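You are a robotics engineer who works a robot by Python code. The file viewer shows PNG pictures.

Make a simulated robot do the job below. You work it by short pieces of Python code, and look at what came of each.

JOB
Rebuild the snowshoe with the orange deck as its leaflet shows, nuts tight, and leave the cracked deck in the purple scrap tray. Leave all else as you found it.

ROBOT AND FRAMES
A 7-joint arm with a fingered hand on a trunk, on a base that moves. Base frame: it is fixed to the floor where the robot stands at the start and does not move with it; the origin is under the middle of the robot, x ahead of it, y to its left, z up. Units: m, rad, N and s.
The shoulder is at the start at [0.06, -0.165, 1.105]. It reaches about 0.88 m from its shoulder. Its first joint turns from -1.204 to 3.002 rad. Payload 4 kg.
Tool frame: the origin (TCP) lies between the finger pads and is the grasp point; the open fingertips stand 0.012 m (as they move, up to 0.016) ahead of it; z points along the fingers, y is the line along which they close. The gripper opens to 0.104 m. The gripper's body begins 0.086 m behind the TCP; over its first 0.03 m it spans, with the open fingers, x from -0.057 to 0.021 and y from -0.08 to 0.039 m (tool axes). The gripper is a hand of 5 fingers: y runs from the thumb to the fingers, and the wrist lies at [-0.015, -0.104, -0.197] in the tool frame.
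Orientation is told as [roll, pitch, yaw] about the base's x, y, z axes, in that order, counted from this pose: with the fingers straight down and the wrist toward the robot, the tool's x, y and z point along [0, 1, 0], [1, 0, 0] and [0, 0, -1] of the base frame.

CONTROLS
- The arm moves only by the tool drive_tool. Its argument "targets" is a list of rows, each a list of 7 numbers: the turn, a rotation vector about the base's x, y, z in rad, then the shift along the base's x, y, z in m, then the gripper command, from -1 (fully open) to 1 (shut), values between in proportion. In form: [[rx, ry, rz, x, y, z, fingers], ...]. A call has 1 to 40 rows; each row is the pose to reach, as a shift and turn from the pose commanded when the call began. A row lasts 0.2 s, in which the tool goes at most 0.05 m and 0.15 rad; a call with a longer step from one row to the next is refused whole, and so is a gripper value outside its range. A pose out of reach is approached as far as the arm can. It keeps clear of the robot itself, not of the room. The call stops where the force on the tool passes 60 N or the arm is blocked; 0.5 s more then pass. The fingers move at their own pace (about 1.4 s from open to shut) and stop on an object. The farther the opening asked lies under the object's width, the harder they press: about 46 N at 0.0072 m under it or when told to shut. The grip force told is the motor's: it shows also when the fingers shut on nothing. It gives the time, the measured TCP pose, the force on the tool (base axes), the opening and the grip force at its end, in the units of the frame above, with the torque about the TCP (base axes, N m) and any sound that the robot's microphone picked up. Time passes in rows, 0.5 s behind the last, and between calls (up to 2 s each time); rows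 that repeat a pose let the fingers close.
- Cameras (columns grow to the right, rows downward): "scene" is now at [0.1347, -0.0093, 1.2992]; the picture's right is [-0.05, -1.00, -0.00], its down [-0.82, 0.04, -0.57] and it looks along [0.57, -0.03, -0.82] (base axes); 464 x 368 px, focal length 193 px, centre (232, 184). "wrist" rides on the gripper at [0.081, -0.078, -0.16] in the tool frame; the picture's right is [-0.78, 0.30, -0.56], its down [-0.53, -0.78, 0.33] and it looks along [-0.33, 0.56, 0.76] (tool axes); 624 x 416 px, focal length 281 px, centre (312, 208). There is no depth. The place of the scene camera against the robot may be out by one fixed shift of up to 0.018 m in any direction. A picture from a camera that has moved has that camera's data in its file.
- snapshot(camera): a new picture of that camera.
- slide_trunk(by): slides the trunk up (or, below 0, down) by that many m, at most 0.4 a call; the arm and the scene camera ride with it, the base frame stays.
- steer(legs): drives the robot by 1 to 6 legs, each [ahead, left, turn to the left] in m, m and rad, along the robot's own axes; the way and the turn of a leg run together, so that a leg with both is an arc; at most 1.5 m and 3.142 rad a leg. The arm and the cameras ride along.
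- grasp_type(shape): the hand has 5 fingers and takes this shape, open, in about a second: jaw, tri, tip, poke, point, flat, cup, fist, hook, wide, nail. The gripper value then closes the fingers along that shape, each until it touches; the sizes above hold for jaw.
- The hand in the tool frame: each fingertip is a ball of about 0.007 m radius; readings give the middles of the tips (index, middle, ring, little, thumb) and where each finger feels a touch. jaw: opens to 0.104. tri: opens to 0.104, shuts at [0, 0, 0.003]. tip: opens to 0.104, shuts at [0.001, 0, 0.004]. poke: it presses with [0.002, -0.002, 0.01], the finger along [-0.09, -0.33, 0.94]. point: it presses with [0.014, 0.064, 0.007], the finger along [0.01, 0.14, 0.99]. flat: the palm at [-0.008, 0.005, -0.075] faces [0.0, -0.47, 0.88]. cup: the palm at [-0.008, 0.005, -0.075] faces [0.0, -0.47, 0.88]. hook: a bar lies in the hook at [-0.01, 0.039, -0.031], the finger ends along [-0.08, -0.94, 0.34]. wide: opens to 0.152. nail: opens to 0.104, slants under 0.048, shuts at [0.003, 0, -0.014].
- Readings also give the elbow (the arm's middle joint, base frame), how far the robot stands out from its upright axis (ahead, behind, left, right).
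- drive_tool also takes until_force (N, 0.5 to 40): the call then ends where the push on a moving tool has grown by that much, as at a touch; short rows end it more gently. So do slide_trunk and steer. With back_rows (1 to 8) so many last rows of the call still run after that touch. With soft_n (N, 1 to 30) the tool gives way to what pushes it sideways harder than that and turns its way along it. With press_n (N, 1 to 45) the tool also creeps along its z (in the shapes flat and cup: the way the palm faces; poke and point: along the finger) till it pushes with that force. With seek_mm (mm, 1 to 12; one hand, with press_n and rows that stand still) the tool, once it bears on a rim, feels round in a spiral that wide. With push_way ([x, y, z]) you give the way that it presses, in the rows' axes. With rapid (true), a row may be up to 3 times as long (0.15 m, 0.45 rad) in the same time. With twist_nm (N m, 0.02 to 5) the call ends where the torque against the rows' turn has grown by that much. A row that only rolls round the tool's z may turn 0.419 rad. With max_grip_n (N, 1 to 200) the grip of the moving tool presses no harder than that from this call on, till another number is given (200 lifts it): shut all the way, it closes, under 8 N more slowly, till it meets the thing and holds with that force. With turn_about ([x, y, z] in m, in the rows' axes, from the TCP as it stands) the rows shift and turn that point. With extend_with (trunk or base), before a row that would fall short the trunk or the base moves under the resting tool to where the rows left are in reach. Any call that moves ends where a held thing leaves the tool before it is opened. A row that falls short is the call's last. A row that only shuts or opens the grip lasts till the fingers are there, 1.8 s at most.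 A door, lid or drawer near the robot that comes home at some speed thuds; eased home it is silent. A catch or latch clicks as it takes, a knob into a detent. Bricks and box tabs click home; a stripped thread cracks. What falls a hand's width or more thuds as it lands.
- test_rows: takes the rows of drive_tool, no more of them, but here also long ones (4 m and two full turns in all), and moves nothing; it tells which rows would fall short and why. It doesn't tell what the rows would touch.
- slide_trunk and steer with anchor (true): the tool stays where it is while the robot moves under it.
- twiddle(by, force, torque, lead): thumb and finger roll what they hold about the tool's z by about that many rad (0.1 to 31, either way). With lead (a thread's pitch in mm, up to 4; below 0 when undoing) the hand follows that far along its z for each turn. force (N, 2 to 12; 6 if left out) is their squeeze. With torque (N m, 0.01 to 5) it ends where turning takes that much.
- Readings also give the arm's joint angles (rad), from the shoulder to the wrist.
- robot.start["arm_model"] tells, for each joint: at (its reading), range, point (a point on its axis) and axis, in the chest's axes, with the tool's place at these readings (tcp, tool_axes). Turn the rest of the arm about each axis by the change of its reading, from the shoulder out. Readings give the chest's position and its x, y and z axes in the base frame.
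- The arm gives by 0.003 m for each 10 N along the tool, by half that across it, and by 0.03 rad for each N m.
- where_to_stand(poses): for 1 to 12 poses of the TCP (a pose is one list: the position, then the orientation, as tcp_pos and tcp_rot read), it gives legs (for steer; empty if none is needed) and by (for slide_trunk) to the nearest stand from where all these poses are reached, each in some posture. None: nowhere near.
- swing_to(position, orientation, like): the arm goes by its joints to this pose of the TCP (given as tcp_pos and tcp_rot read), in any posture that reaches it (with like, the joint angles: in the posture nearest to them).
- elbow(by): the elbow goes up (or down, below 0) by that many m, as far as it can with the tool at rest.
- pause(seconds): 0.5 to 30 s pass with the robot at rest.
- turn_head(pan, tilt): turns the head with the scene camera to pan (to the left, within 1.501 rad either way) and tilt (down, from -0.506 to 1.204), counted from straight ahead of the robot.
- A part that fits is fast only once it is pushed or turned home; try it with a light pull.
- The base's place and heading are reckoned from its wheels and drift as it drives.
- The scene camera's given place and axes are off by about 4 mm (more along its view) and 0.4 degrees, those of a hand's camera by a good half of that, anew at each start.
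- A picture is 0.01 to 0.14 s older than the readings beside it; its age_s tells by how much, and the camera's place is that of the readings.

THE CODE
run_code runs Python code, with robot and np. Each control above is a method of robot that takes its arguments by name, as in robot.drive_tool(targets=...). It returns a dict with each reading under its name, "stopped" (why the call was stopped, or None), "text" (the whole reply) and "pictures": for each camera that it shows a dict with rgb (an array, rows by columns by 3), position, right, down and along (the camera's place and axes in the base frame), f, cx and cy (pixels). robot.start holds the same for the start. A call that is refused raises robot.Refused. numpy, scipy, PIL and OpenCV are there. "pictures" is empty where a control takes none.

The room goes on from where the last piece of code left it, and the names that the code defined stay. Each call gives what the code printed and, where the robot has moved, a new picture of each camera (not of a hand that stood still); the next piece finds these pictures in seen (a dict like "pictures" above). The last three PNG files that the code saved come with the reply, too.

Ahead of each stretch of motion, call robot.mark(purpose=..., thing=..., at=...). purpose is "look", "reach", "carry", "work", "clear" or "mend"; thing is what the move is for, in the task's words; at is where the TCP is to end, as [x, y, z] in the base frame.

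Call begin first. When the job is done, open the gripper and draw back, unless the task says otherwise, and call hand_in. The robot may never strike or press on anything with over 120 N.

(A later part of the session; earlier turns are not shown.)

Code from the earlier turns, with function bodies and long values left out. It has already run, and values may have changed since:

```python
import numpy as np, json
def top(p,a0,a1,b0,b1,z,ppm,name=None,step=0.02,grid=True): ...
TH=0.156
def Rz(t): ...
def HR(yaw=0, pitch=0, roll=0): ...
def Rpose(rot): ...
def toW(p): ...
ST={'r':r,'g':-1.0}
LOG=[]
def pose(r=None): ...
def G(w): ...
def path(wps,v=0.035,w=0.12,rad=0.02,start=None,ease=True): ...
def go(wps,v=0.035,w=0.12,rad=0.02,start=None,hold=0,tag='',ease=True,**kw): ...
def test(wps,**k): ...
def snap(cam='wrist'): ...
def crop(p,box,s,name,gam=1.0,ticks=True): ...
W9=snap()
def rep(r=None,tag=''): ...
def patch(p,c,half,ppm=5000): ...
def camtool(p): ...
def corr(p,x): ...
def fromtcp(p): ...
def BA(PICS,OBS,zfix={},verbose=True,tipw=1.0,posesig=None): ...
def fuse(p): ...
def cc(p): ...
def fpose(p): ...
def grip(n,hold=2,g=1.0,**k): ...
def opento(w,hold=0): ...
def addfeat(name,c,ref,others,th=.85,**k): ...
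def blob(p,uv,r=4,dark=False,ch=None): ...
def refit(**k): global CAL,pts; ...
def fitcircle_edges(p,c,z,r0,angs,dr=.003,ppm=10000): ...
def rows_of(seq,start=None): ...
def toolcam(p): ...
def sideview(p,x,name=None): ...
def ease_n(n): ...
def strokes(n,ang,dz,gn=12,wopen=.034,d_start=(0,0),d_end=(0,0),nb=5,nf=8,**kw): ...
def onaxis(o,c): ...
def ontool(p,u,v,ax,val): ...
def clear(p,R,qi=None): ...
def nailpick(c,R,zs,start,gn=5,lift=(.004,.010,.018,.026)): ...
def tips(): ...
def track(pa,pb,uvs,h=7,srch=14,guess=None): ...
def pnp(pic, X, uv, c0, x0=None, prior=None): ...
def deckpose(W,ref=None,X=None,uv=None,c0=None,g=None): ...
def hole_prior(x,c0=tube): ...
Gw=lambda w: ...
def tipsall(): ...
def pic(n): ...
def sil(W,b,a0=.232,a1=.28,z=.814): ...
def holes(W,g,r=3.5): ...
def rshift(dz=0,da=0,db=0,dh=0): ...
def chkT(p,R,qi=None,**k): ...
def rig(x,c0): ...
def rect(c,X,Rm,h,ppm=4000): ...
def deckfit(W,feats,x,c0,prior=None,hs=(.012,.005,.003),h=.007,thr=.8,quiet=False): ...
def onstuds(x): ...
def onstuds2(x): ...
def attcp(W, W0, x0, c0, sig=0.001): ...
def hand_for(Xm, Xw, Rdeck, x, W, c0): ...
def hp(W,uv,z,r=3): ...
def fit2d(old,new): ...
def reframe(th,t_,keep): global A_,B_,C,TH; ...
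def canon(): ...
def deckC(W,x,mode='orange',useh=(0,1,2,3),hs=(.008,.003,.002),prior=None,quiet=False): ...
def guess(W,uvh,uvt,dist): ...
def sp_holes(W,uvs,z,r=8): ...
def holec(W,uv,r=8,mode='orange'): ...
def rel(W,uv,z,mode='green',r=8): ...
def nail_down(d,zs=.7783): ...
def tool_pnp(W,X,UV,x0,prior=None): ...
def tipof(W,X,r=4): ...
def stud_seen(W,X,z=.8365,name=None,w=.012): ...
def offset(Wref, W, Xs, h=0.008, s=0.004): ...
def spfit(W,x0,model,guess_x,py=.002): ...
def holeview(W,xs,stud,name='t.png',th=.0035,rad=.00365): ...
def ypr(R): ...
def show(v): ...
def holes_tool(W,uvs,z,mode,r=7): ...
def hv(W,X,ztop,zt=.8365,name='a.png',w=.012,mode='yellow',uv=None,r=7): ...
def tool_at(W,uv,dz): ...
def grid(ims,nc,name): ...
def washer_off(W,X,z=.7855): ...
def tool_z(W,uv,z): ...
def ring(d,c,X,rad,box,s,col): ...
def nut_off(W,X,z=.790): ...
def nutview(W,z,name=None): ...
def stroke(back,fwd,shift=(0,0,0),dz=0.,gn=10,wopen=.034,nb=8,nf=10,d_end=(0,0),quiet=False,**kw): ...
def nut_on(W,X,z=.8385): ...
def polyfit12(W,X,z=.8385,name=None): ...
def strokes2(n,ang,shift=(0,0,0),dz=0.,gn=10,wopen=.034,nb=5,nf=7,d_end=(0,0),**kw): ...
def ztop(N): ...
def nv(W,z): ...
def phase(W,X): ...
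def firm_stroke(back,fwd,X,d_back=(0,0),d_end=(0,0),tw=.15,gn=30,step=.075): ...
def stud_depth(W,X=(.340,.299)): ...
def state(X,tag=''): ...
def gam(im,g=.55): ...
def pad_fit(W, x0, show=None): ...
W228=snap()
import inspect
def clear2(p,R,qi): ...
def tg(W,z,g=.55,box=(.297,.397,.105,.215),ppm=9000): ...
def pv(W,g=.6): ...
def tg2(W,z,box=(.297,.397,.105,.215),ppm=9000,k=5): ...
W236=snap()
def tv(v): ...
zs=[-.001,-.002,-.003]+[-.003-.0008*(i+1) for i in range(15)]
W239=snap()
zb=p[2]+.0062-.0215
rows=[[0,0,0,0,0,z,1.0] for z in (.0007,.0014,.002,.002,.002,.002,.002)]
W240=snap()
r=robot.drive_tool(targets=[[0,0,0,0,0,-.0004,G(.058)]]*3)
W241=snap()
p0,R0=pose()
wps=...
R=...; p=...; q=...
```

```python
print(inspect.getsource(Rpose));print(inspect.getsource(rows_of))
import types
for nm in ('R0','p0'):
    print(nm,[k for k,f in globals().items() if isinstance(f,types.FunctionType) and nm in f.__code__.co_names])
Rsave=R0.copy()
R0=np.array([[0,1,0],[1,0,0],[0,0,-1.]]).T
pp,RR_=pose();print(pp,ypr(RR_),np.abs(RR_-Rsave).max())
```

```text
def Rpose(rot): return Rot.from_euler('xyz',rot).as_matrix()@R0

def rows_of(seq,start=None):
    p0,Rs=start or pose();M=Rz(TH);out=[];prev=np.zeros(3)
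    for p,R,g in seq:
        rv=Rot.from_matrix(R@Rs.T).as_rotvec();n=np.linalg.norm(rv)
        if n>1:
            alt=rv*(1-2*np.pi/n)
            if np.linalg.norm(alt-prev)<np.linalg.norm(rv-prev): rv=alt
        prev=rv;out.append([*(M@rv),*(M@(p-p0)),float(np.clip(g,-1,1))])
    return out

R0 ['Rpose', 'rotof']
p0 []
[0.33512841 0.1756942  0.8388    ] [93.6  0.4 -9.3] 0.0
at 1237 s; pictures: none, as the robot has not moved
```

```python
pp,RR_=pose()
wps=[([pp[0]+.0005,pp[1]+.002,.848],RR_,None),([pp[0]+.0005,pp[1]+.002,.880],RR_,None),([.340,.166,.908],HR(90,0,-9.4),G(.07)),([.37,.11,.93],HR(72,0,-9),G(.10)),([.44,.03,.95],HR(42,0,-6),-1.0)]
q=None
for p,R,g in path(wps,v=.024,w=.11,rad=.008):
    c=clear(p,R,q);q=np.array(c['q']);print(p.round(3),round(ypr(R)[0]),round(g,2),c)
test(wps,v=.024,w=.11,rad=.008)
print(np.round(rows_of(path(wps,v=.024,w=.11,rad=.008))[:4],4))
```

```text
[0.335 0.177 0.848] 94 -0.12 {'err': 0.0, 'leaf': 0.028, 'slab': 0.199, 'q': [0.82, 0.89, -1.19, 1.58, 1.69, -0.92, -1.29], 'm': 0.93}
[0.336 0.178 0.869] 94 -0.12 {'err': 0.0, 'leaf': 0.038, 'slab': 0.186, 'q': [0.85, 0.91, -1.18, 1.63, 1.69, -0.94, -1.25], 'm': 0.89}
[0.337 0.174 0.89 ] 92 -0.2 {'err': 0.0, 'leaf': 0.053, 'slab': 0.181, 'q': [0.87, 0.95, -1.18, 1.69, 1.68, -0.95, -1.18], 'm': 0.83}
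[0.341 0.164 0.908] 90 -0.36 {'err': 0.0, 'leaf': 0.073, 'slab': 0.187, 'q': [0.88, 1.0, -1.17, 1.77, 1.65, -0.93, -1.08], 'm': 0.74}
[0.35  0.147 0.915] 84 -0.54 {'err': 0.0, 'leaf': 0.087, 'slab': 0.21, 'q': [0.86, 1.08, -1.17, 1.88, 1.59, -0.87, -0.93], 'm': 0.64}
[0.36  0.129 0.922] 78 -0.72 {'err': 0.0, 'leaf': 0.101, 'slab': 0.234, 'q': [0.83, 1.16, -1.17, 1.98, 1.51, -0.81, -0.78], 'm': 0.54}
[0.369 0.112 0.929] 73 -0.91 {'err': 0.0, 'leaf': 0.12, 'slab': 0.259, 'q': [0.8, 1.24, -1.17, 2.07, 1.43, -0.76, -0.62], 'm': 0.45}
[0.382 0.096 0.933] 67 -0.94 {'err': 0.0, 'leaf': 0.136, 'slab': 0.281, 'q': [0.77, 1.32, -1.17, 2.14, 1.35, -0.71, -0.47], 'm': 0.38}
[0.395 0.081 0.937] 61 -0.95 {'err': 0.0, 'leaf': 0.153, 'slab': 0.297, 'q': [0.74, 1.39, -1.17, 2.2, 1.27, -0.66, -0.33], 'm': 0.31}
[0.408 0.066 0.941] 56 -0.97 {'err': 0.0, 'leaf': 0.171, 'slab': 0.314, 'q': [0.71, 1.47, -1.17, 2.26, 1.18, -0.61, -0.17], 'm': 0.26}
[0.421 0.051 0.945] 50 -0.98 {'err': 0.0, 'leaf': 0.189, 'slab': 0.33, 'q': [0.69, 1.55, -1.19, 2.31, 1.08, -0.57, -0.01], 'm': 0.2}
[0.435 0.036 0.948] 44 -0.99 {'err': 0.0, 'leaf': 0.208, 'slab': 0.347, 'q': [0.68, 1.62, -1.22, 2.36, 0.97, -0.54, 0.17], 'm': 0.15}
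[0.44 0.03 0.95] 42 -1.0 {'err': 0.0, 'leaf': 0.215, 'slab': 0.354, 'q': [0.68, 1.66, -1.23, 2.38, 0.93, -0.52, 0.24], 'm': 0.13}
every row is in reach
fingertips at the last pose, as now bent (base frame): [[0.802, -0.242, 0.944], [0.814, -0.23, 0.946], [0.853, -0.25, 1.006], [0.86, -0.241, 1.015], [0.864, -0.284, 0.946]]
[[ 0.000e+00 -0.000e+00 -0.000e+00  2.000e-04  1.500e-03  8.700e-03
  -1.154e-01]
 [ 0.000e+00 -0.000e+00 -0.000e+00  2.000e-04  2.100e-03  3.030e-02
  -1.154e-01]
 [ 8.000e-04 -2.300e-03 -2.190e-02  2.300e-03 -1.800e-03  5.100e-02
  -1.958e-01]
 [ 2.100e-03 -6.700e-03 -7.030e-02  7.700e-03 -1.070e-02  6.880e-02
  -3.598e-01]]
at 1237 s; pictures: scene, wrist
```

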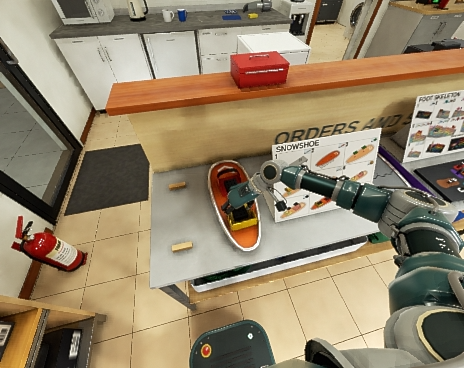

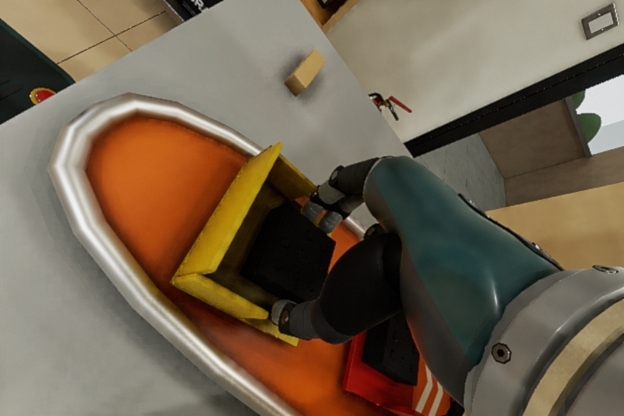

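```python
robot.mark(purpose='clear',thing='snowshoe',at=toW(np.array([.44,.03,.95])).tolist())
r=go(wps,v=.024,w=.11,rad=.008,hold=1)
W242=snap();S=snap('scene')
crop(W242,(0,0,624,416),2.5,'w.png',gam=.8)
crop(S,(140,110,464,300),5,'s.png',gam=.85)
```

```text
p [0.4437 0.0289 0.9484] ypr [42.1 -0.2 -6.1] F [-0.4 -0.4  0.3] M [-0.04  0.02  0.  ] w 0.1009 gf 0.1 q [0.63, 1.65, -1.18, 2.39, 0.92, -0.54, 0.25] {}
at 1240 s; pictures: scene, wrist, w.png, s.png
```

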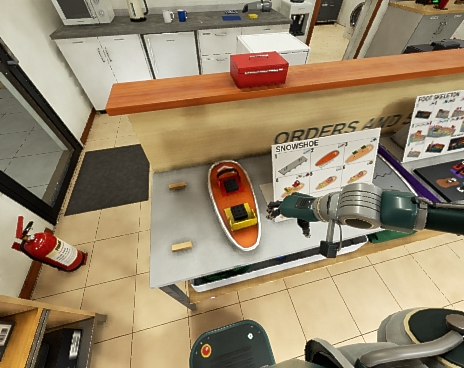

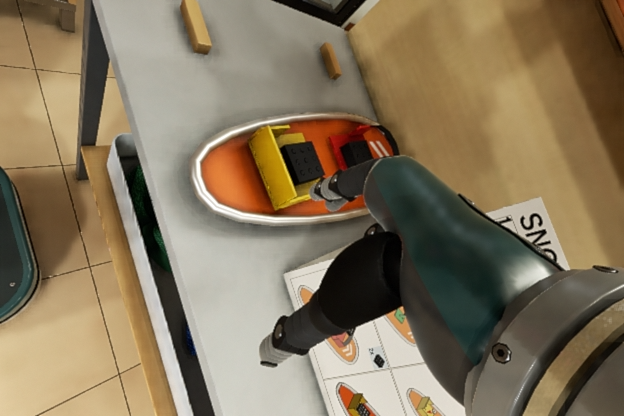

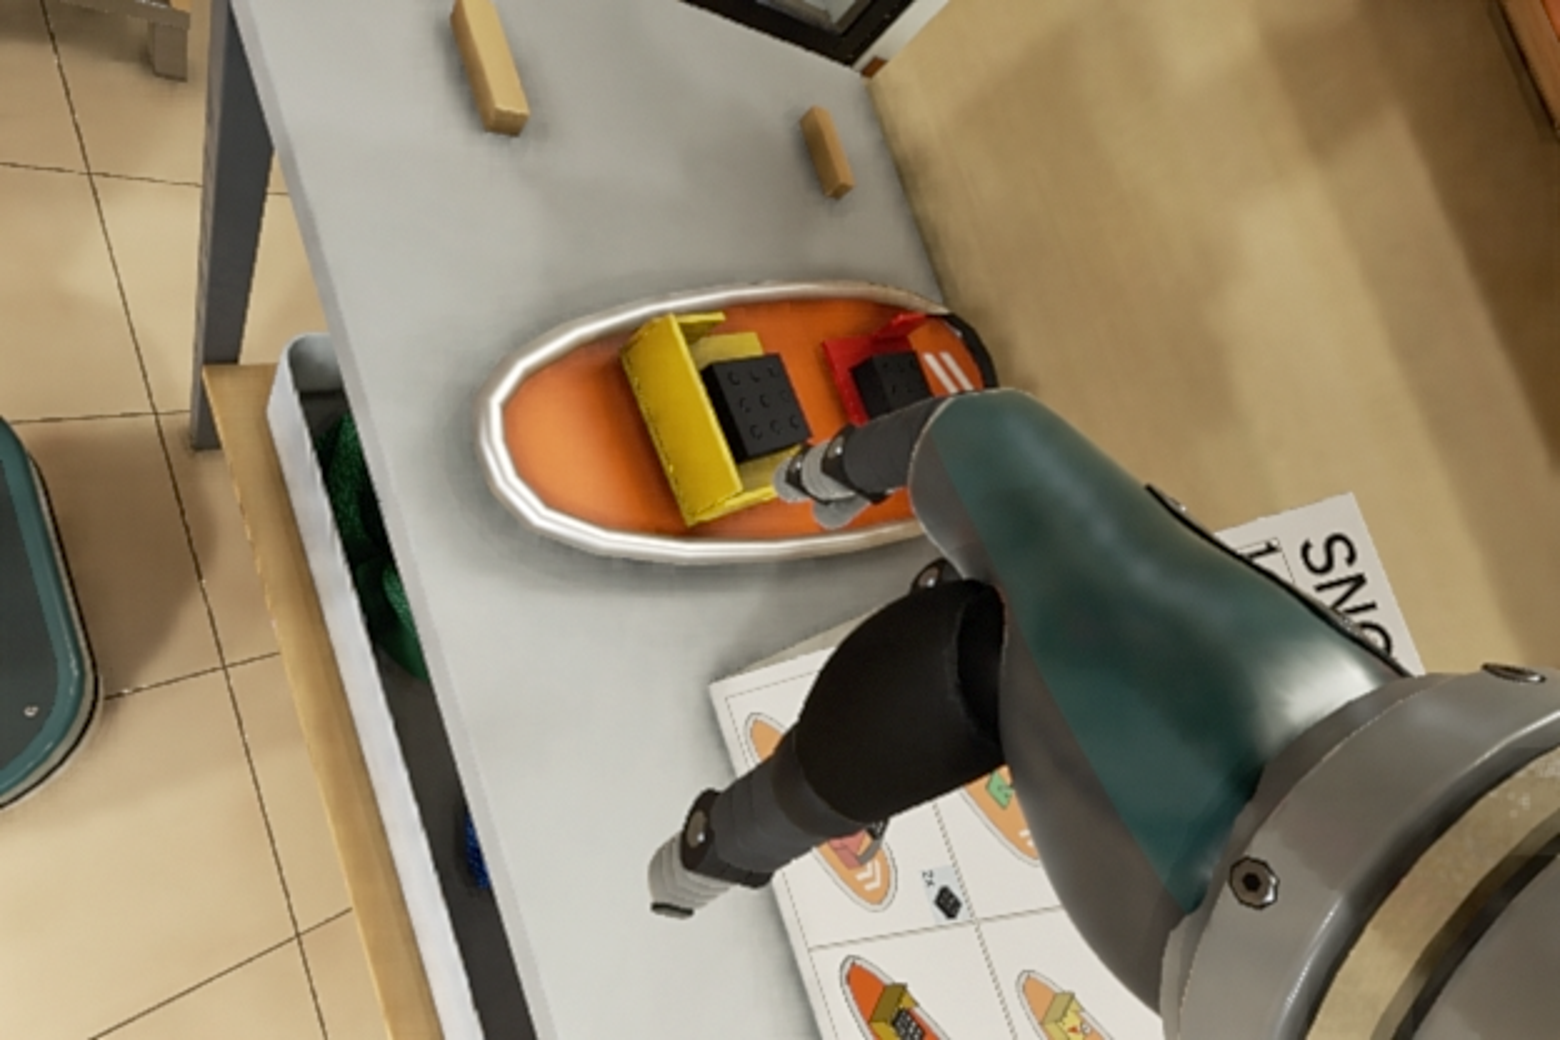

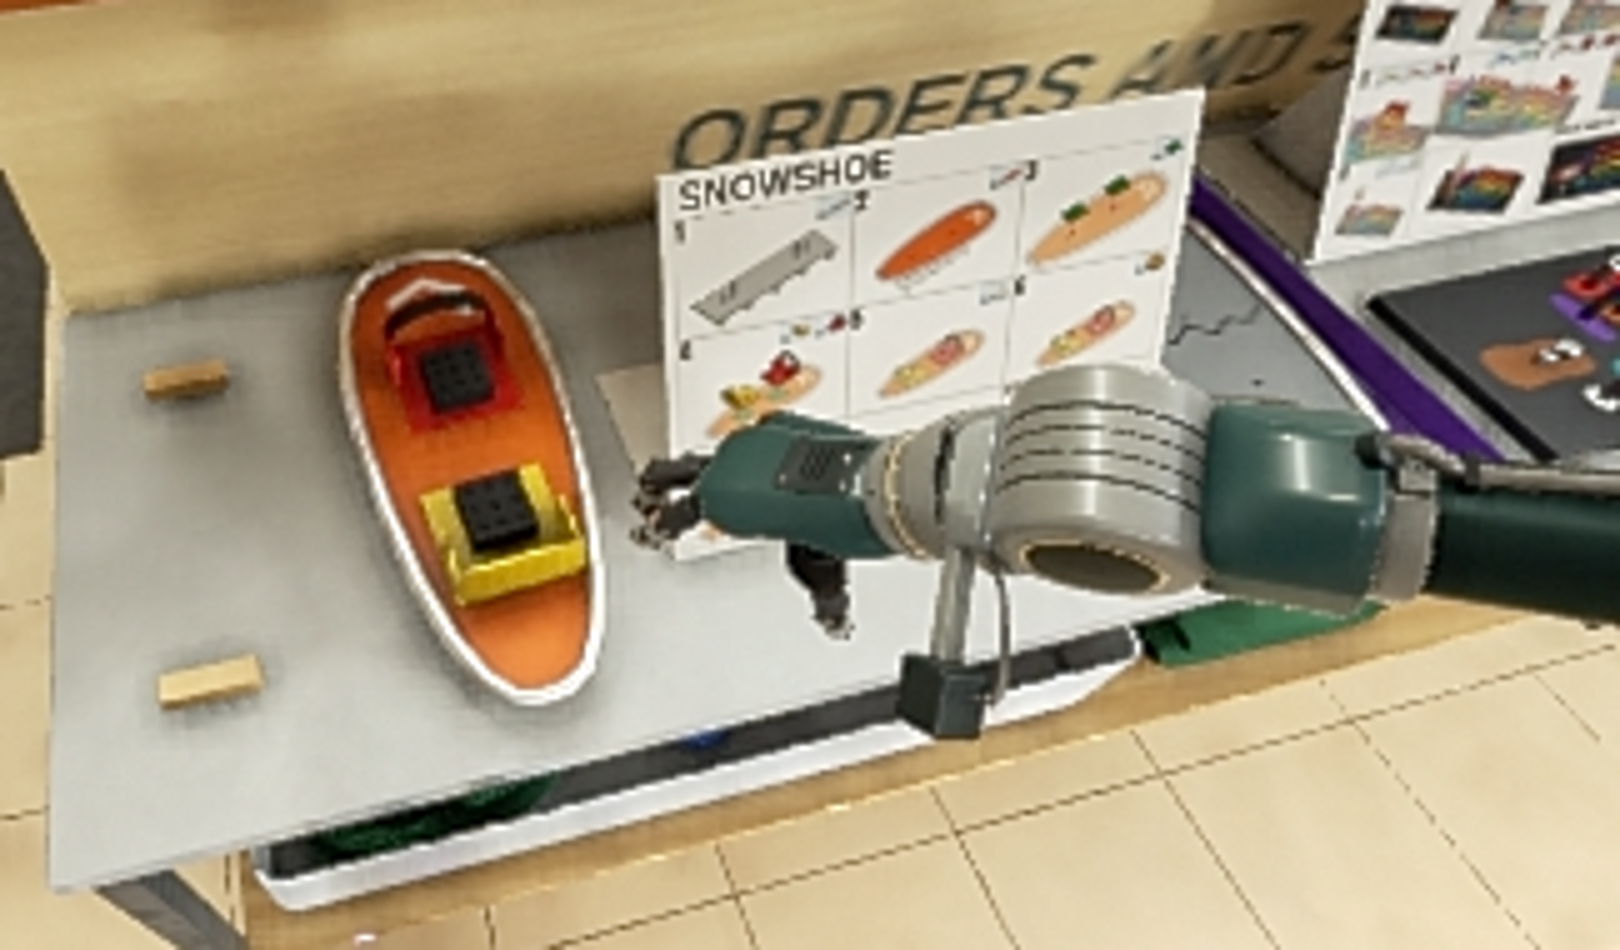

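```python
sc=[(i,p) for i,(c,p) in enumerate(LOG) if c=='scene']
for i,p in sc[:10]: print(i,np.round(p['position'],3),np.round(p['along'],2))
print(np.round(S['position'],3),np.round(S['along'],2))
near=[p for i,p in sc if np.linalg.norm(np.array(p['position'])-np.array(S['position']))<.05]
S0=near[0]
a=top(S0,0,1.5,-.05,.5,.78,1200,None,step=.1);b=top(S,0,1.5,-.05,.5,.78,1200,None,step=.1)
grid([a,b],1,'a.png')
grid([tg(W242,.843,g=.7,box=(.27,.41,.11,.35),ppm=4500),tg(W228,.843,g=.7,box=(.27,.41,.11,.35),ppm=4500)],2,'b.png')
```

```text
2 [ 0.651 -0.507  1.478] [ 0.06  0.62 -0.78]
7 [ 0.653 -0.508  1.481] [ 0.06  0.62 -0.78]
18 [ 0.649 -0.506  1.48 ] [ 0.06  0.62 -0.79]
29 [ 0.651 -0.506  1.477] [ 0.06  0.62 -0.79]
70 [ 0.649 -0.507  1.477] [ 0.06  0.62 -0.78]
75 [ 0.649 -0.506  1.476] [ 0.06  0.62 -0.79]
79 [ 0.652 -0.508  1.475] [ 0.06  0.62 -0.78]
88 [ 0.647 -0.506  1.474] [ 0.06  0.62 -0.79]
101 [ 0.648 -0.505  1.473] [ 0.06  0.62 -0.79]
103 [ 0.649 -0.506  1.474] [ 0.06  0.62 -0.79]
[ 0.654 -0.504  1.472] [ 0.06  0.62 -0.78]
at 1240 s; pictures: a.png, b.png
```

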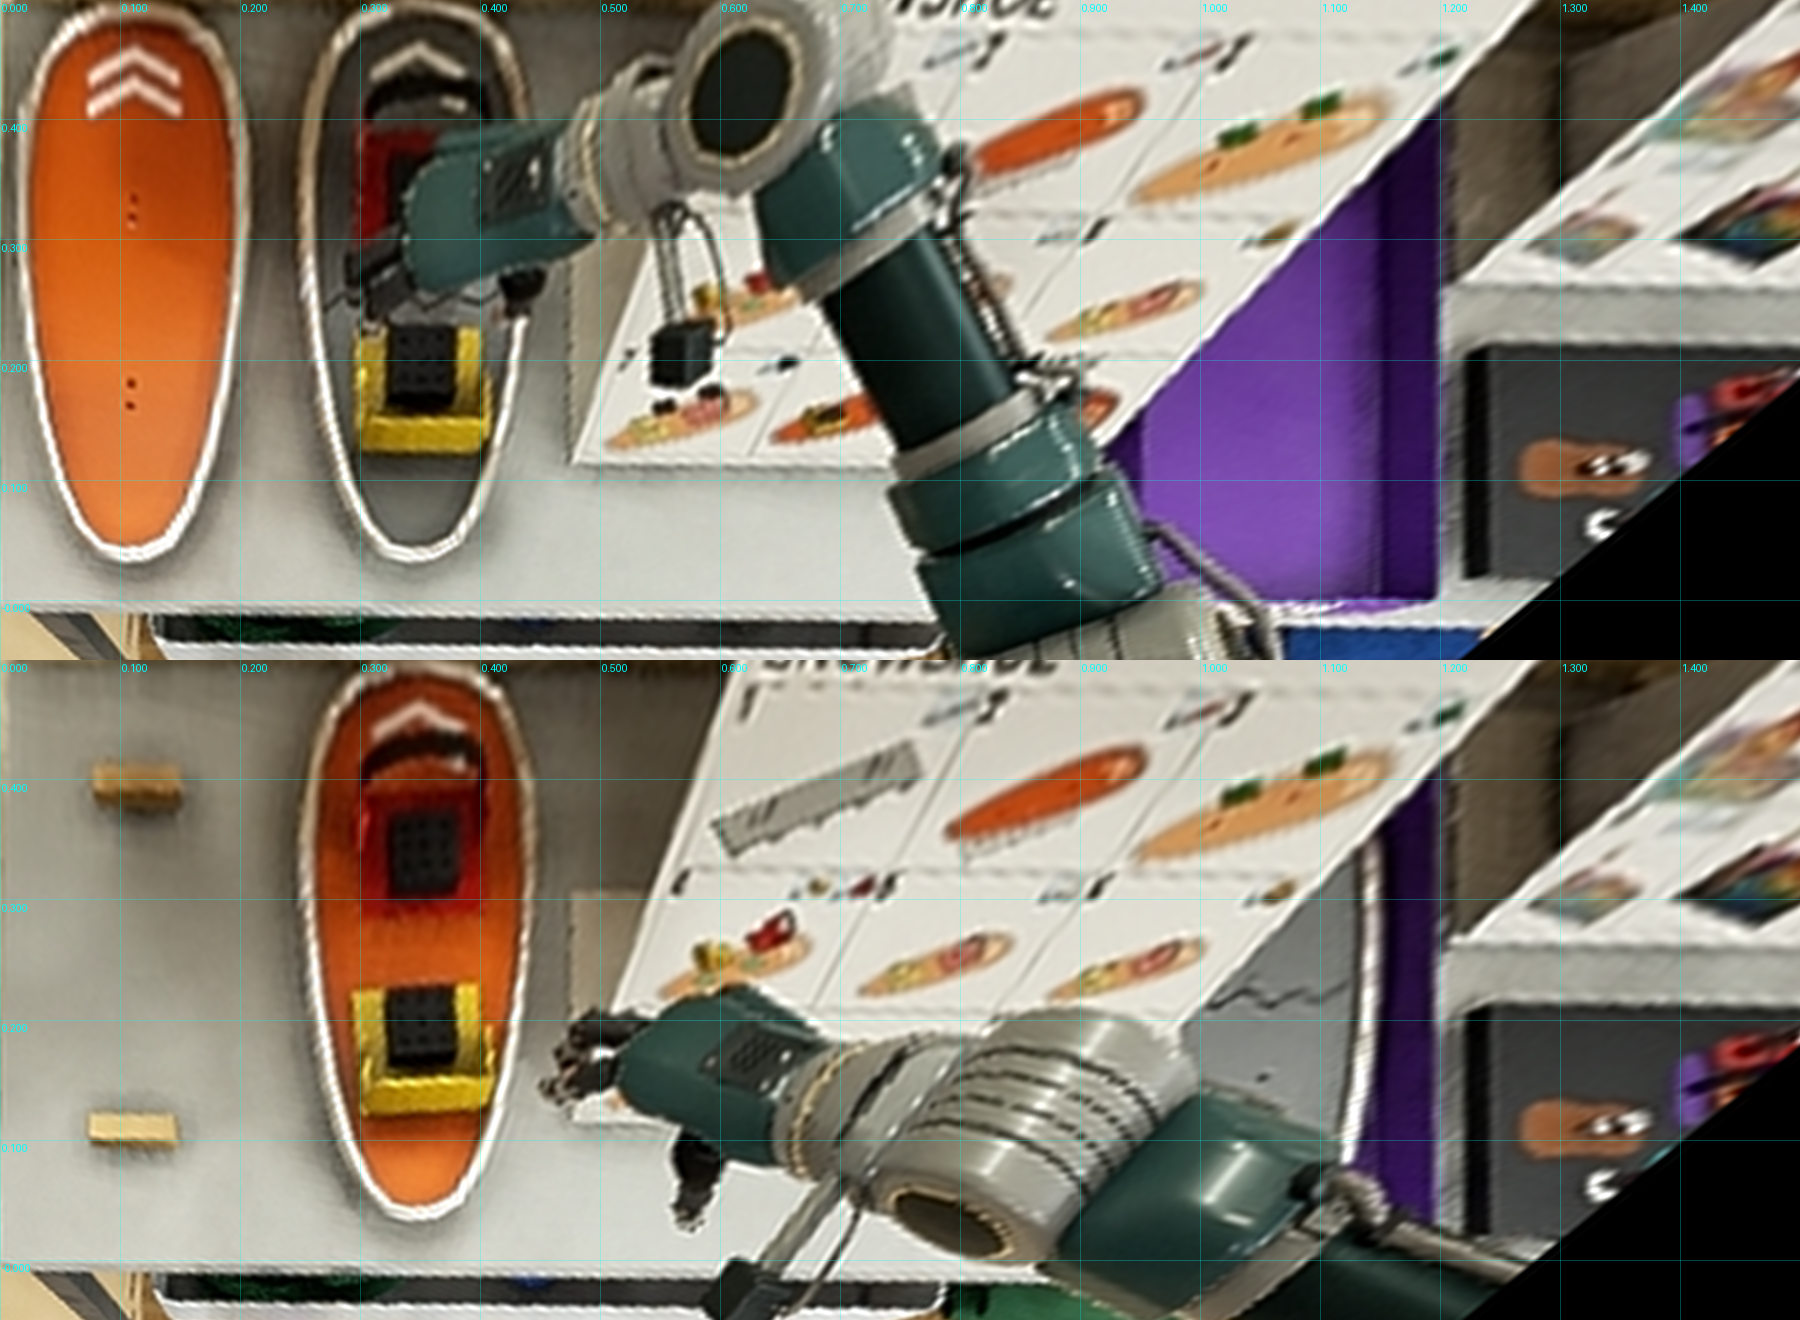

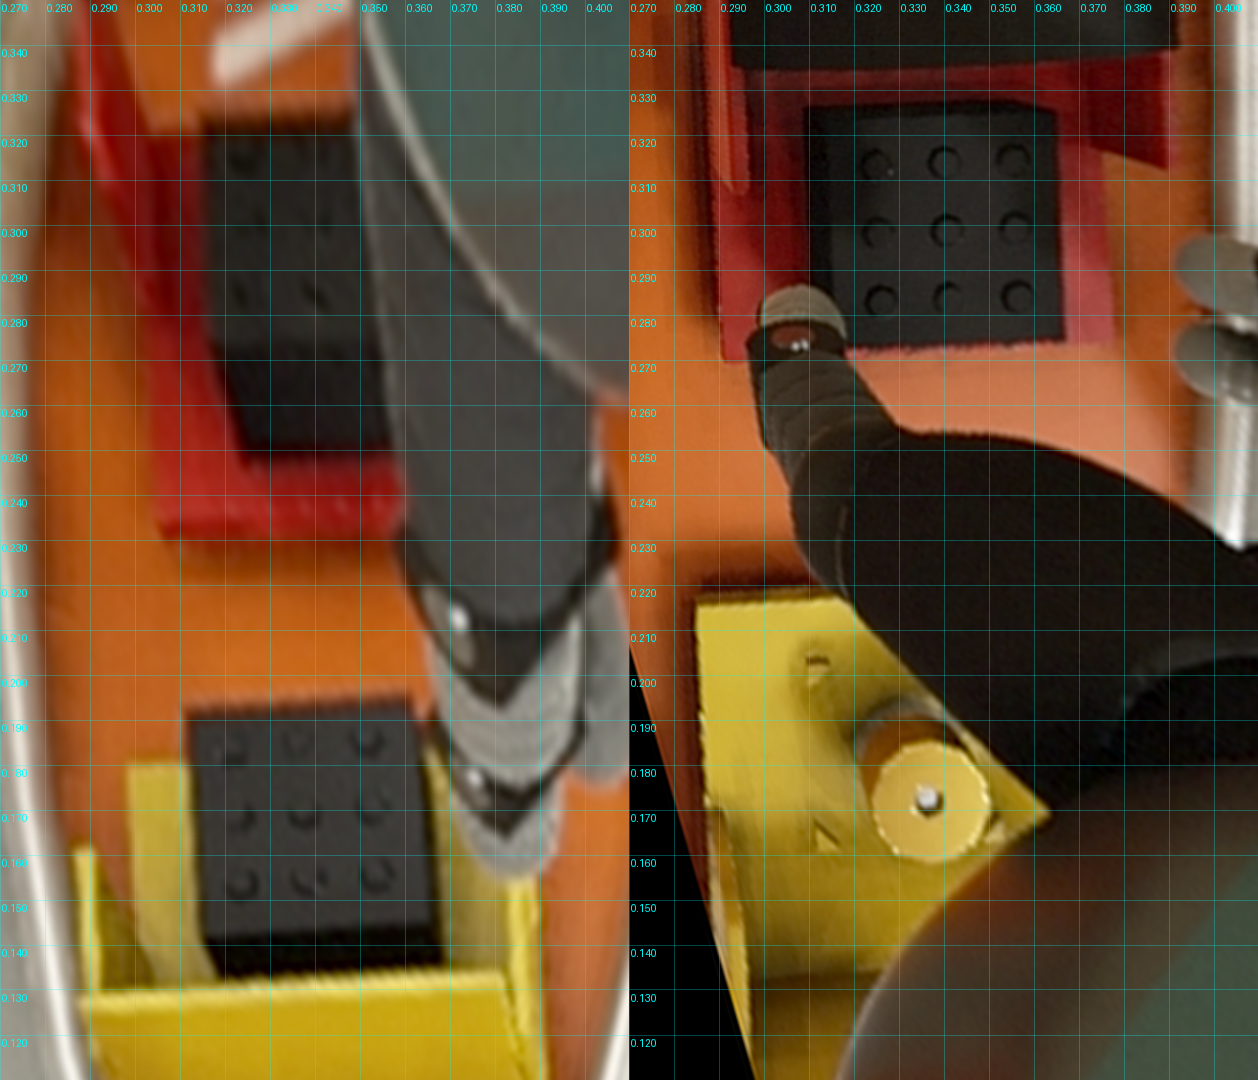

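Request:
hand_in()

```text
Handed in.
```

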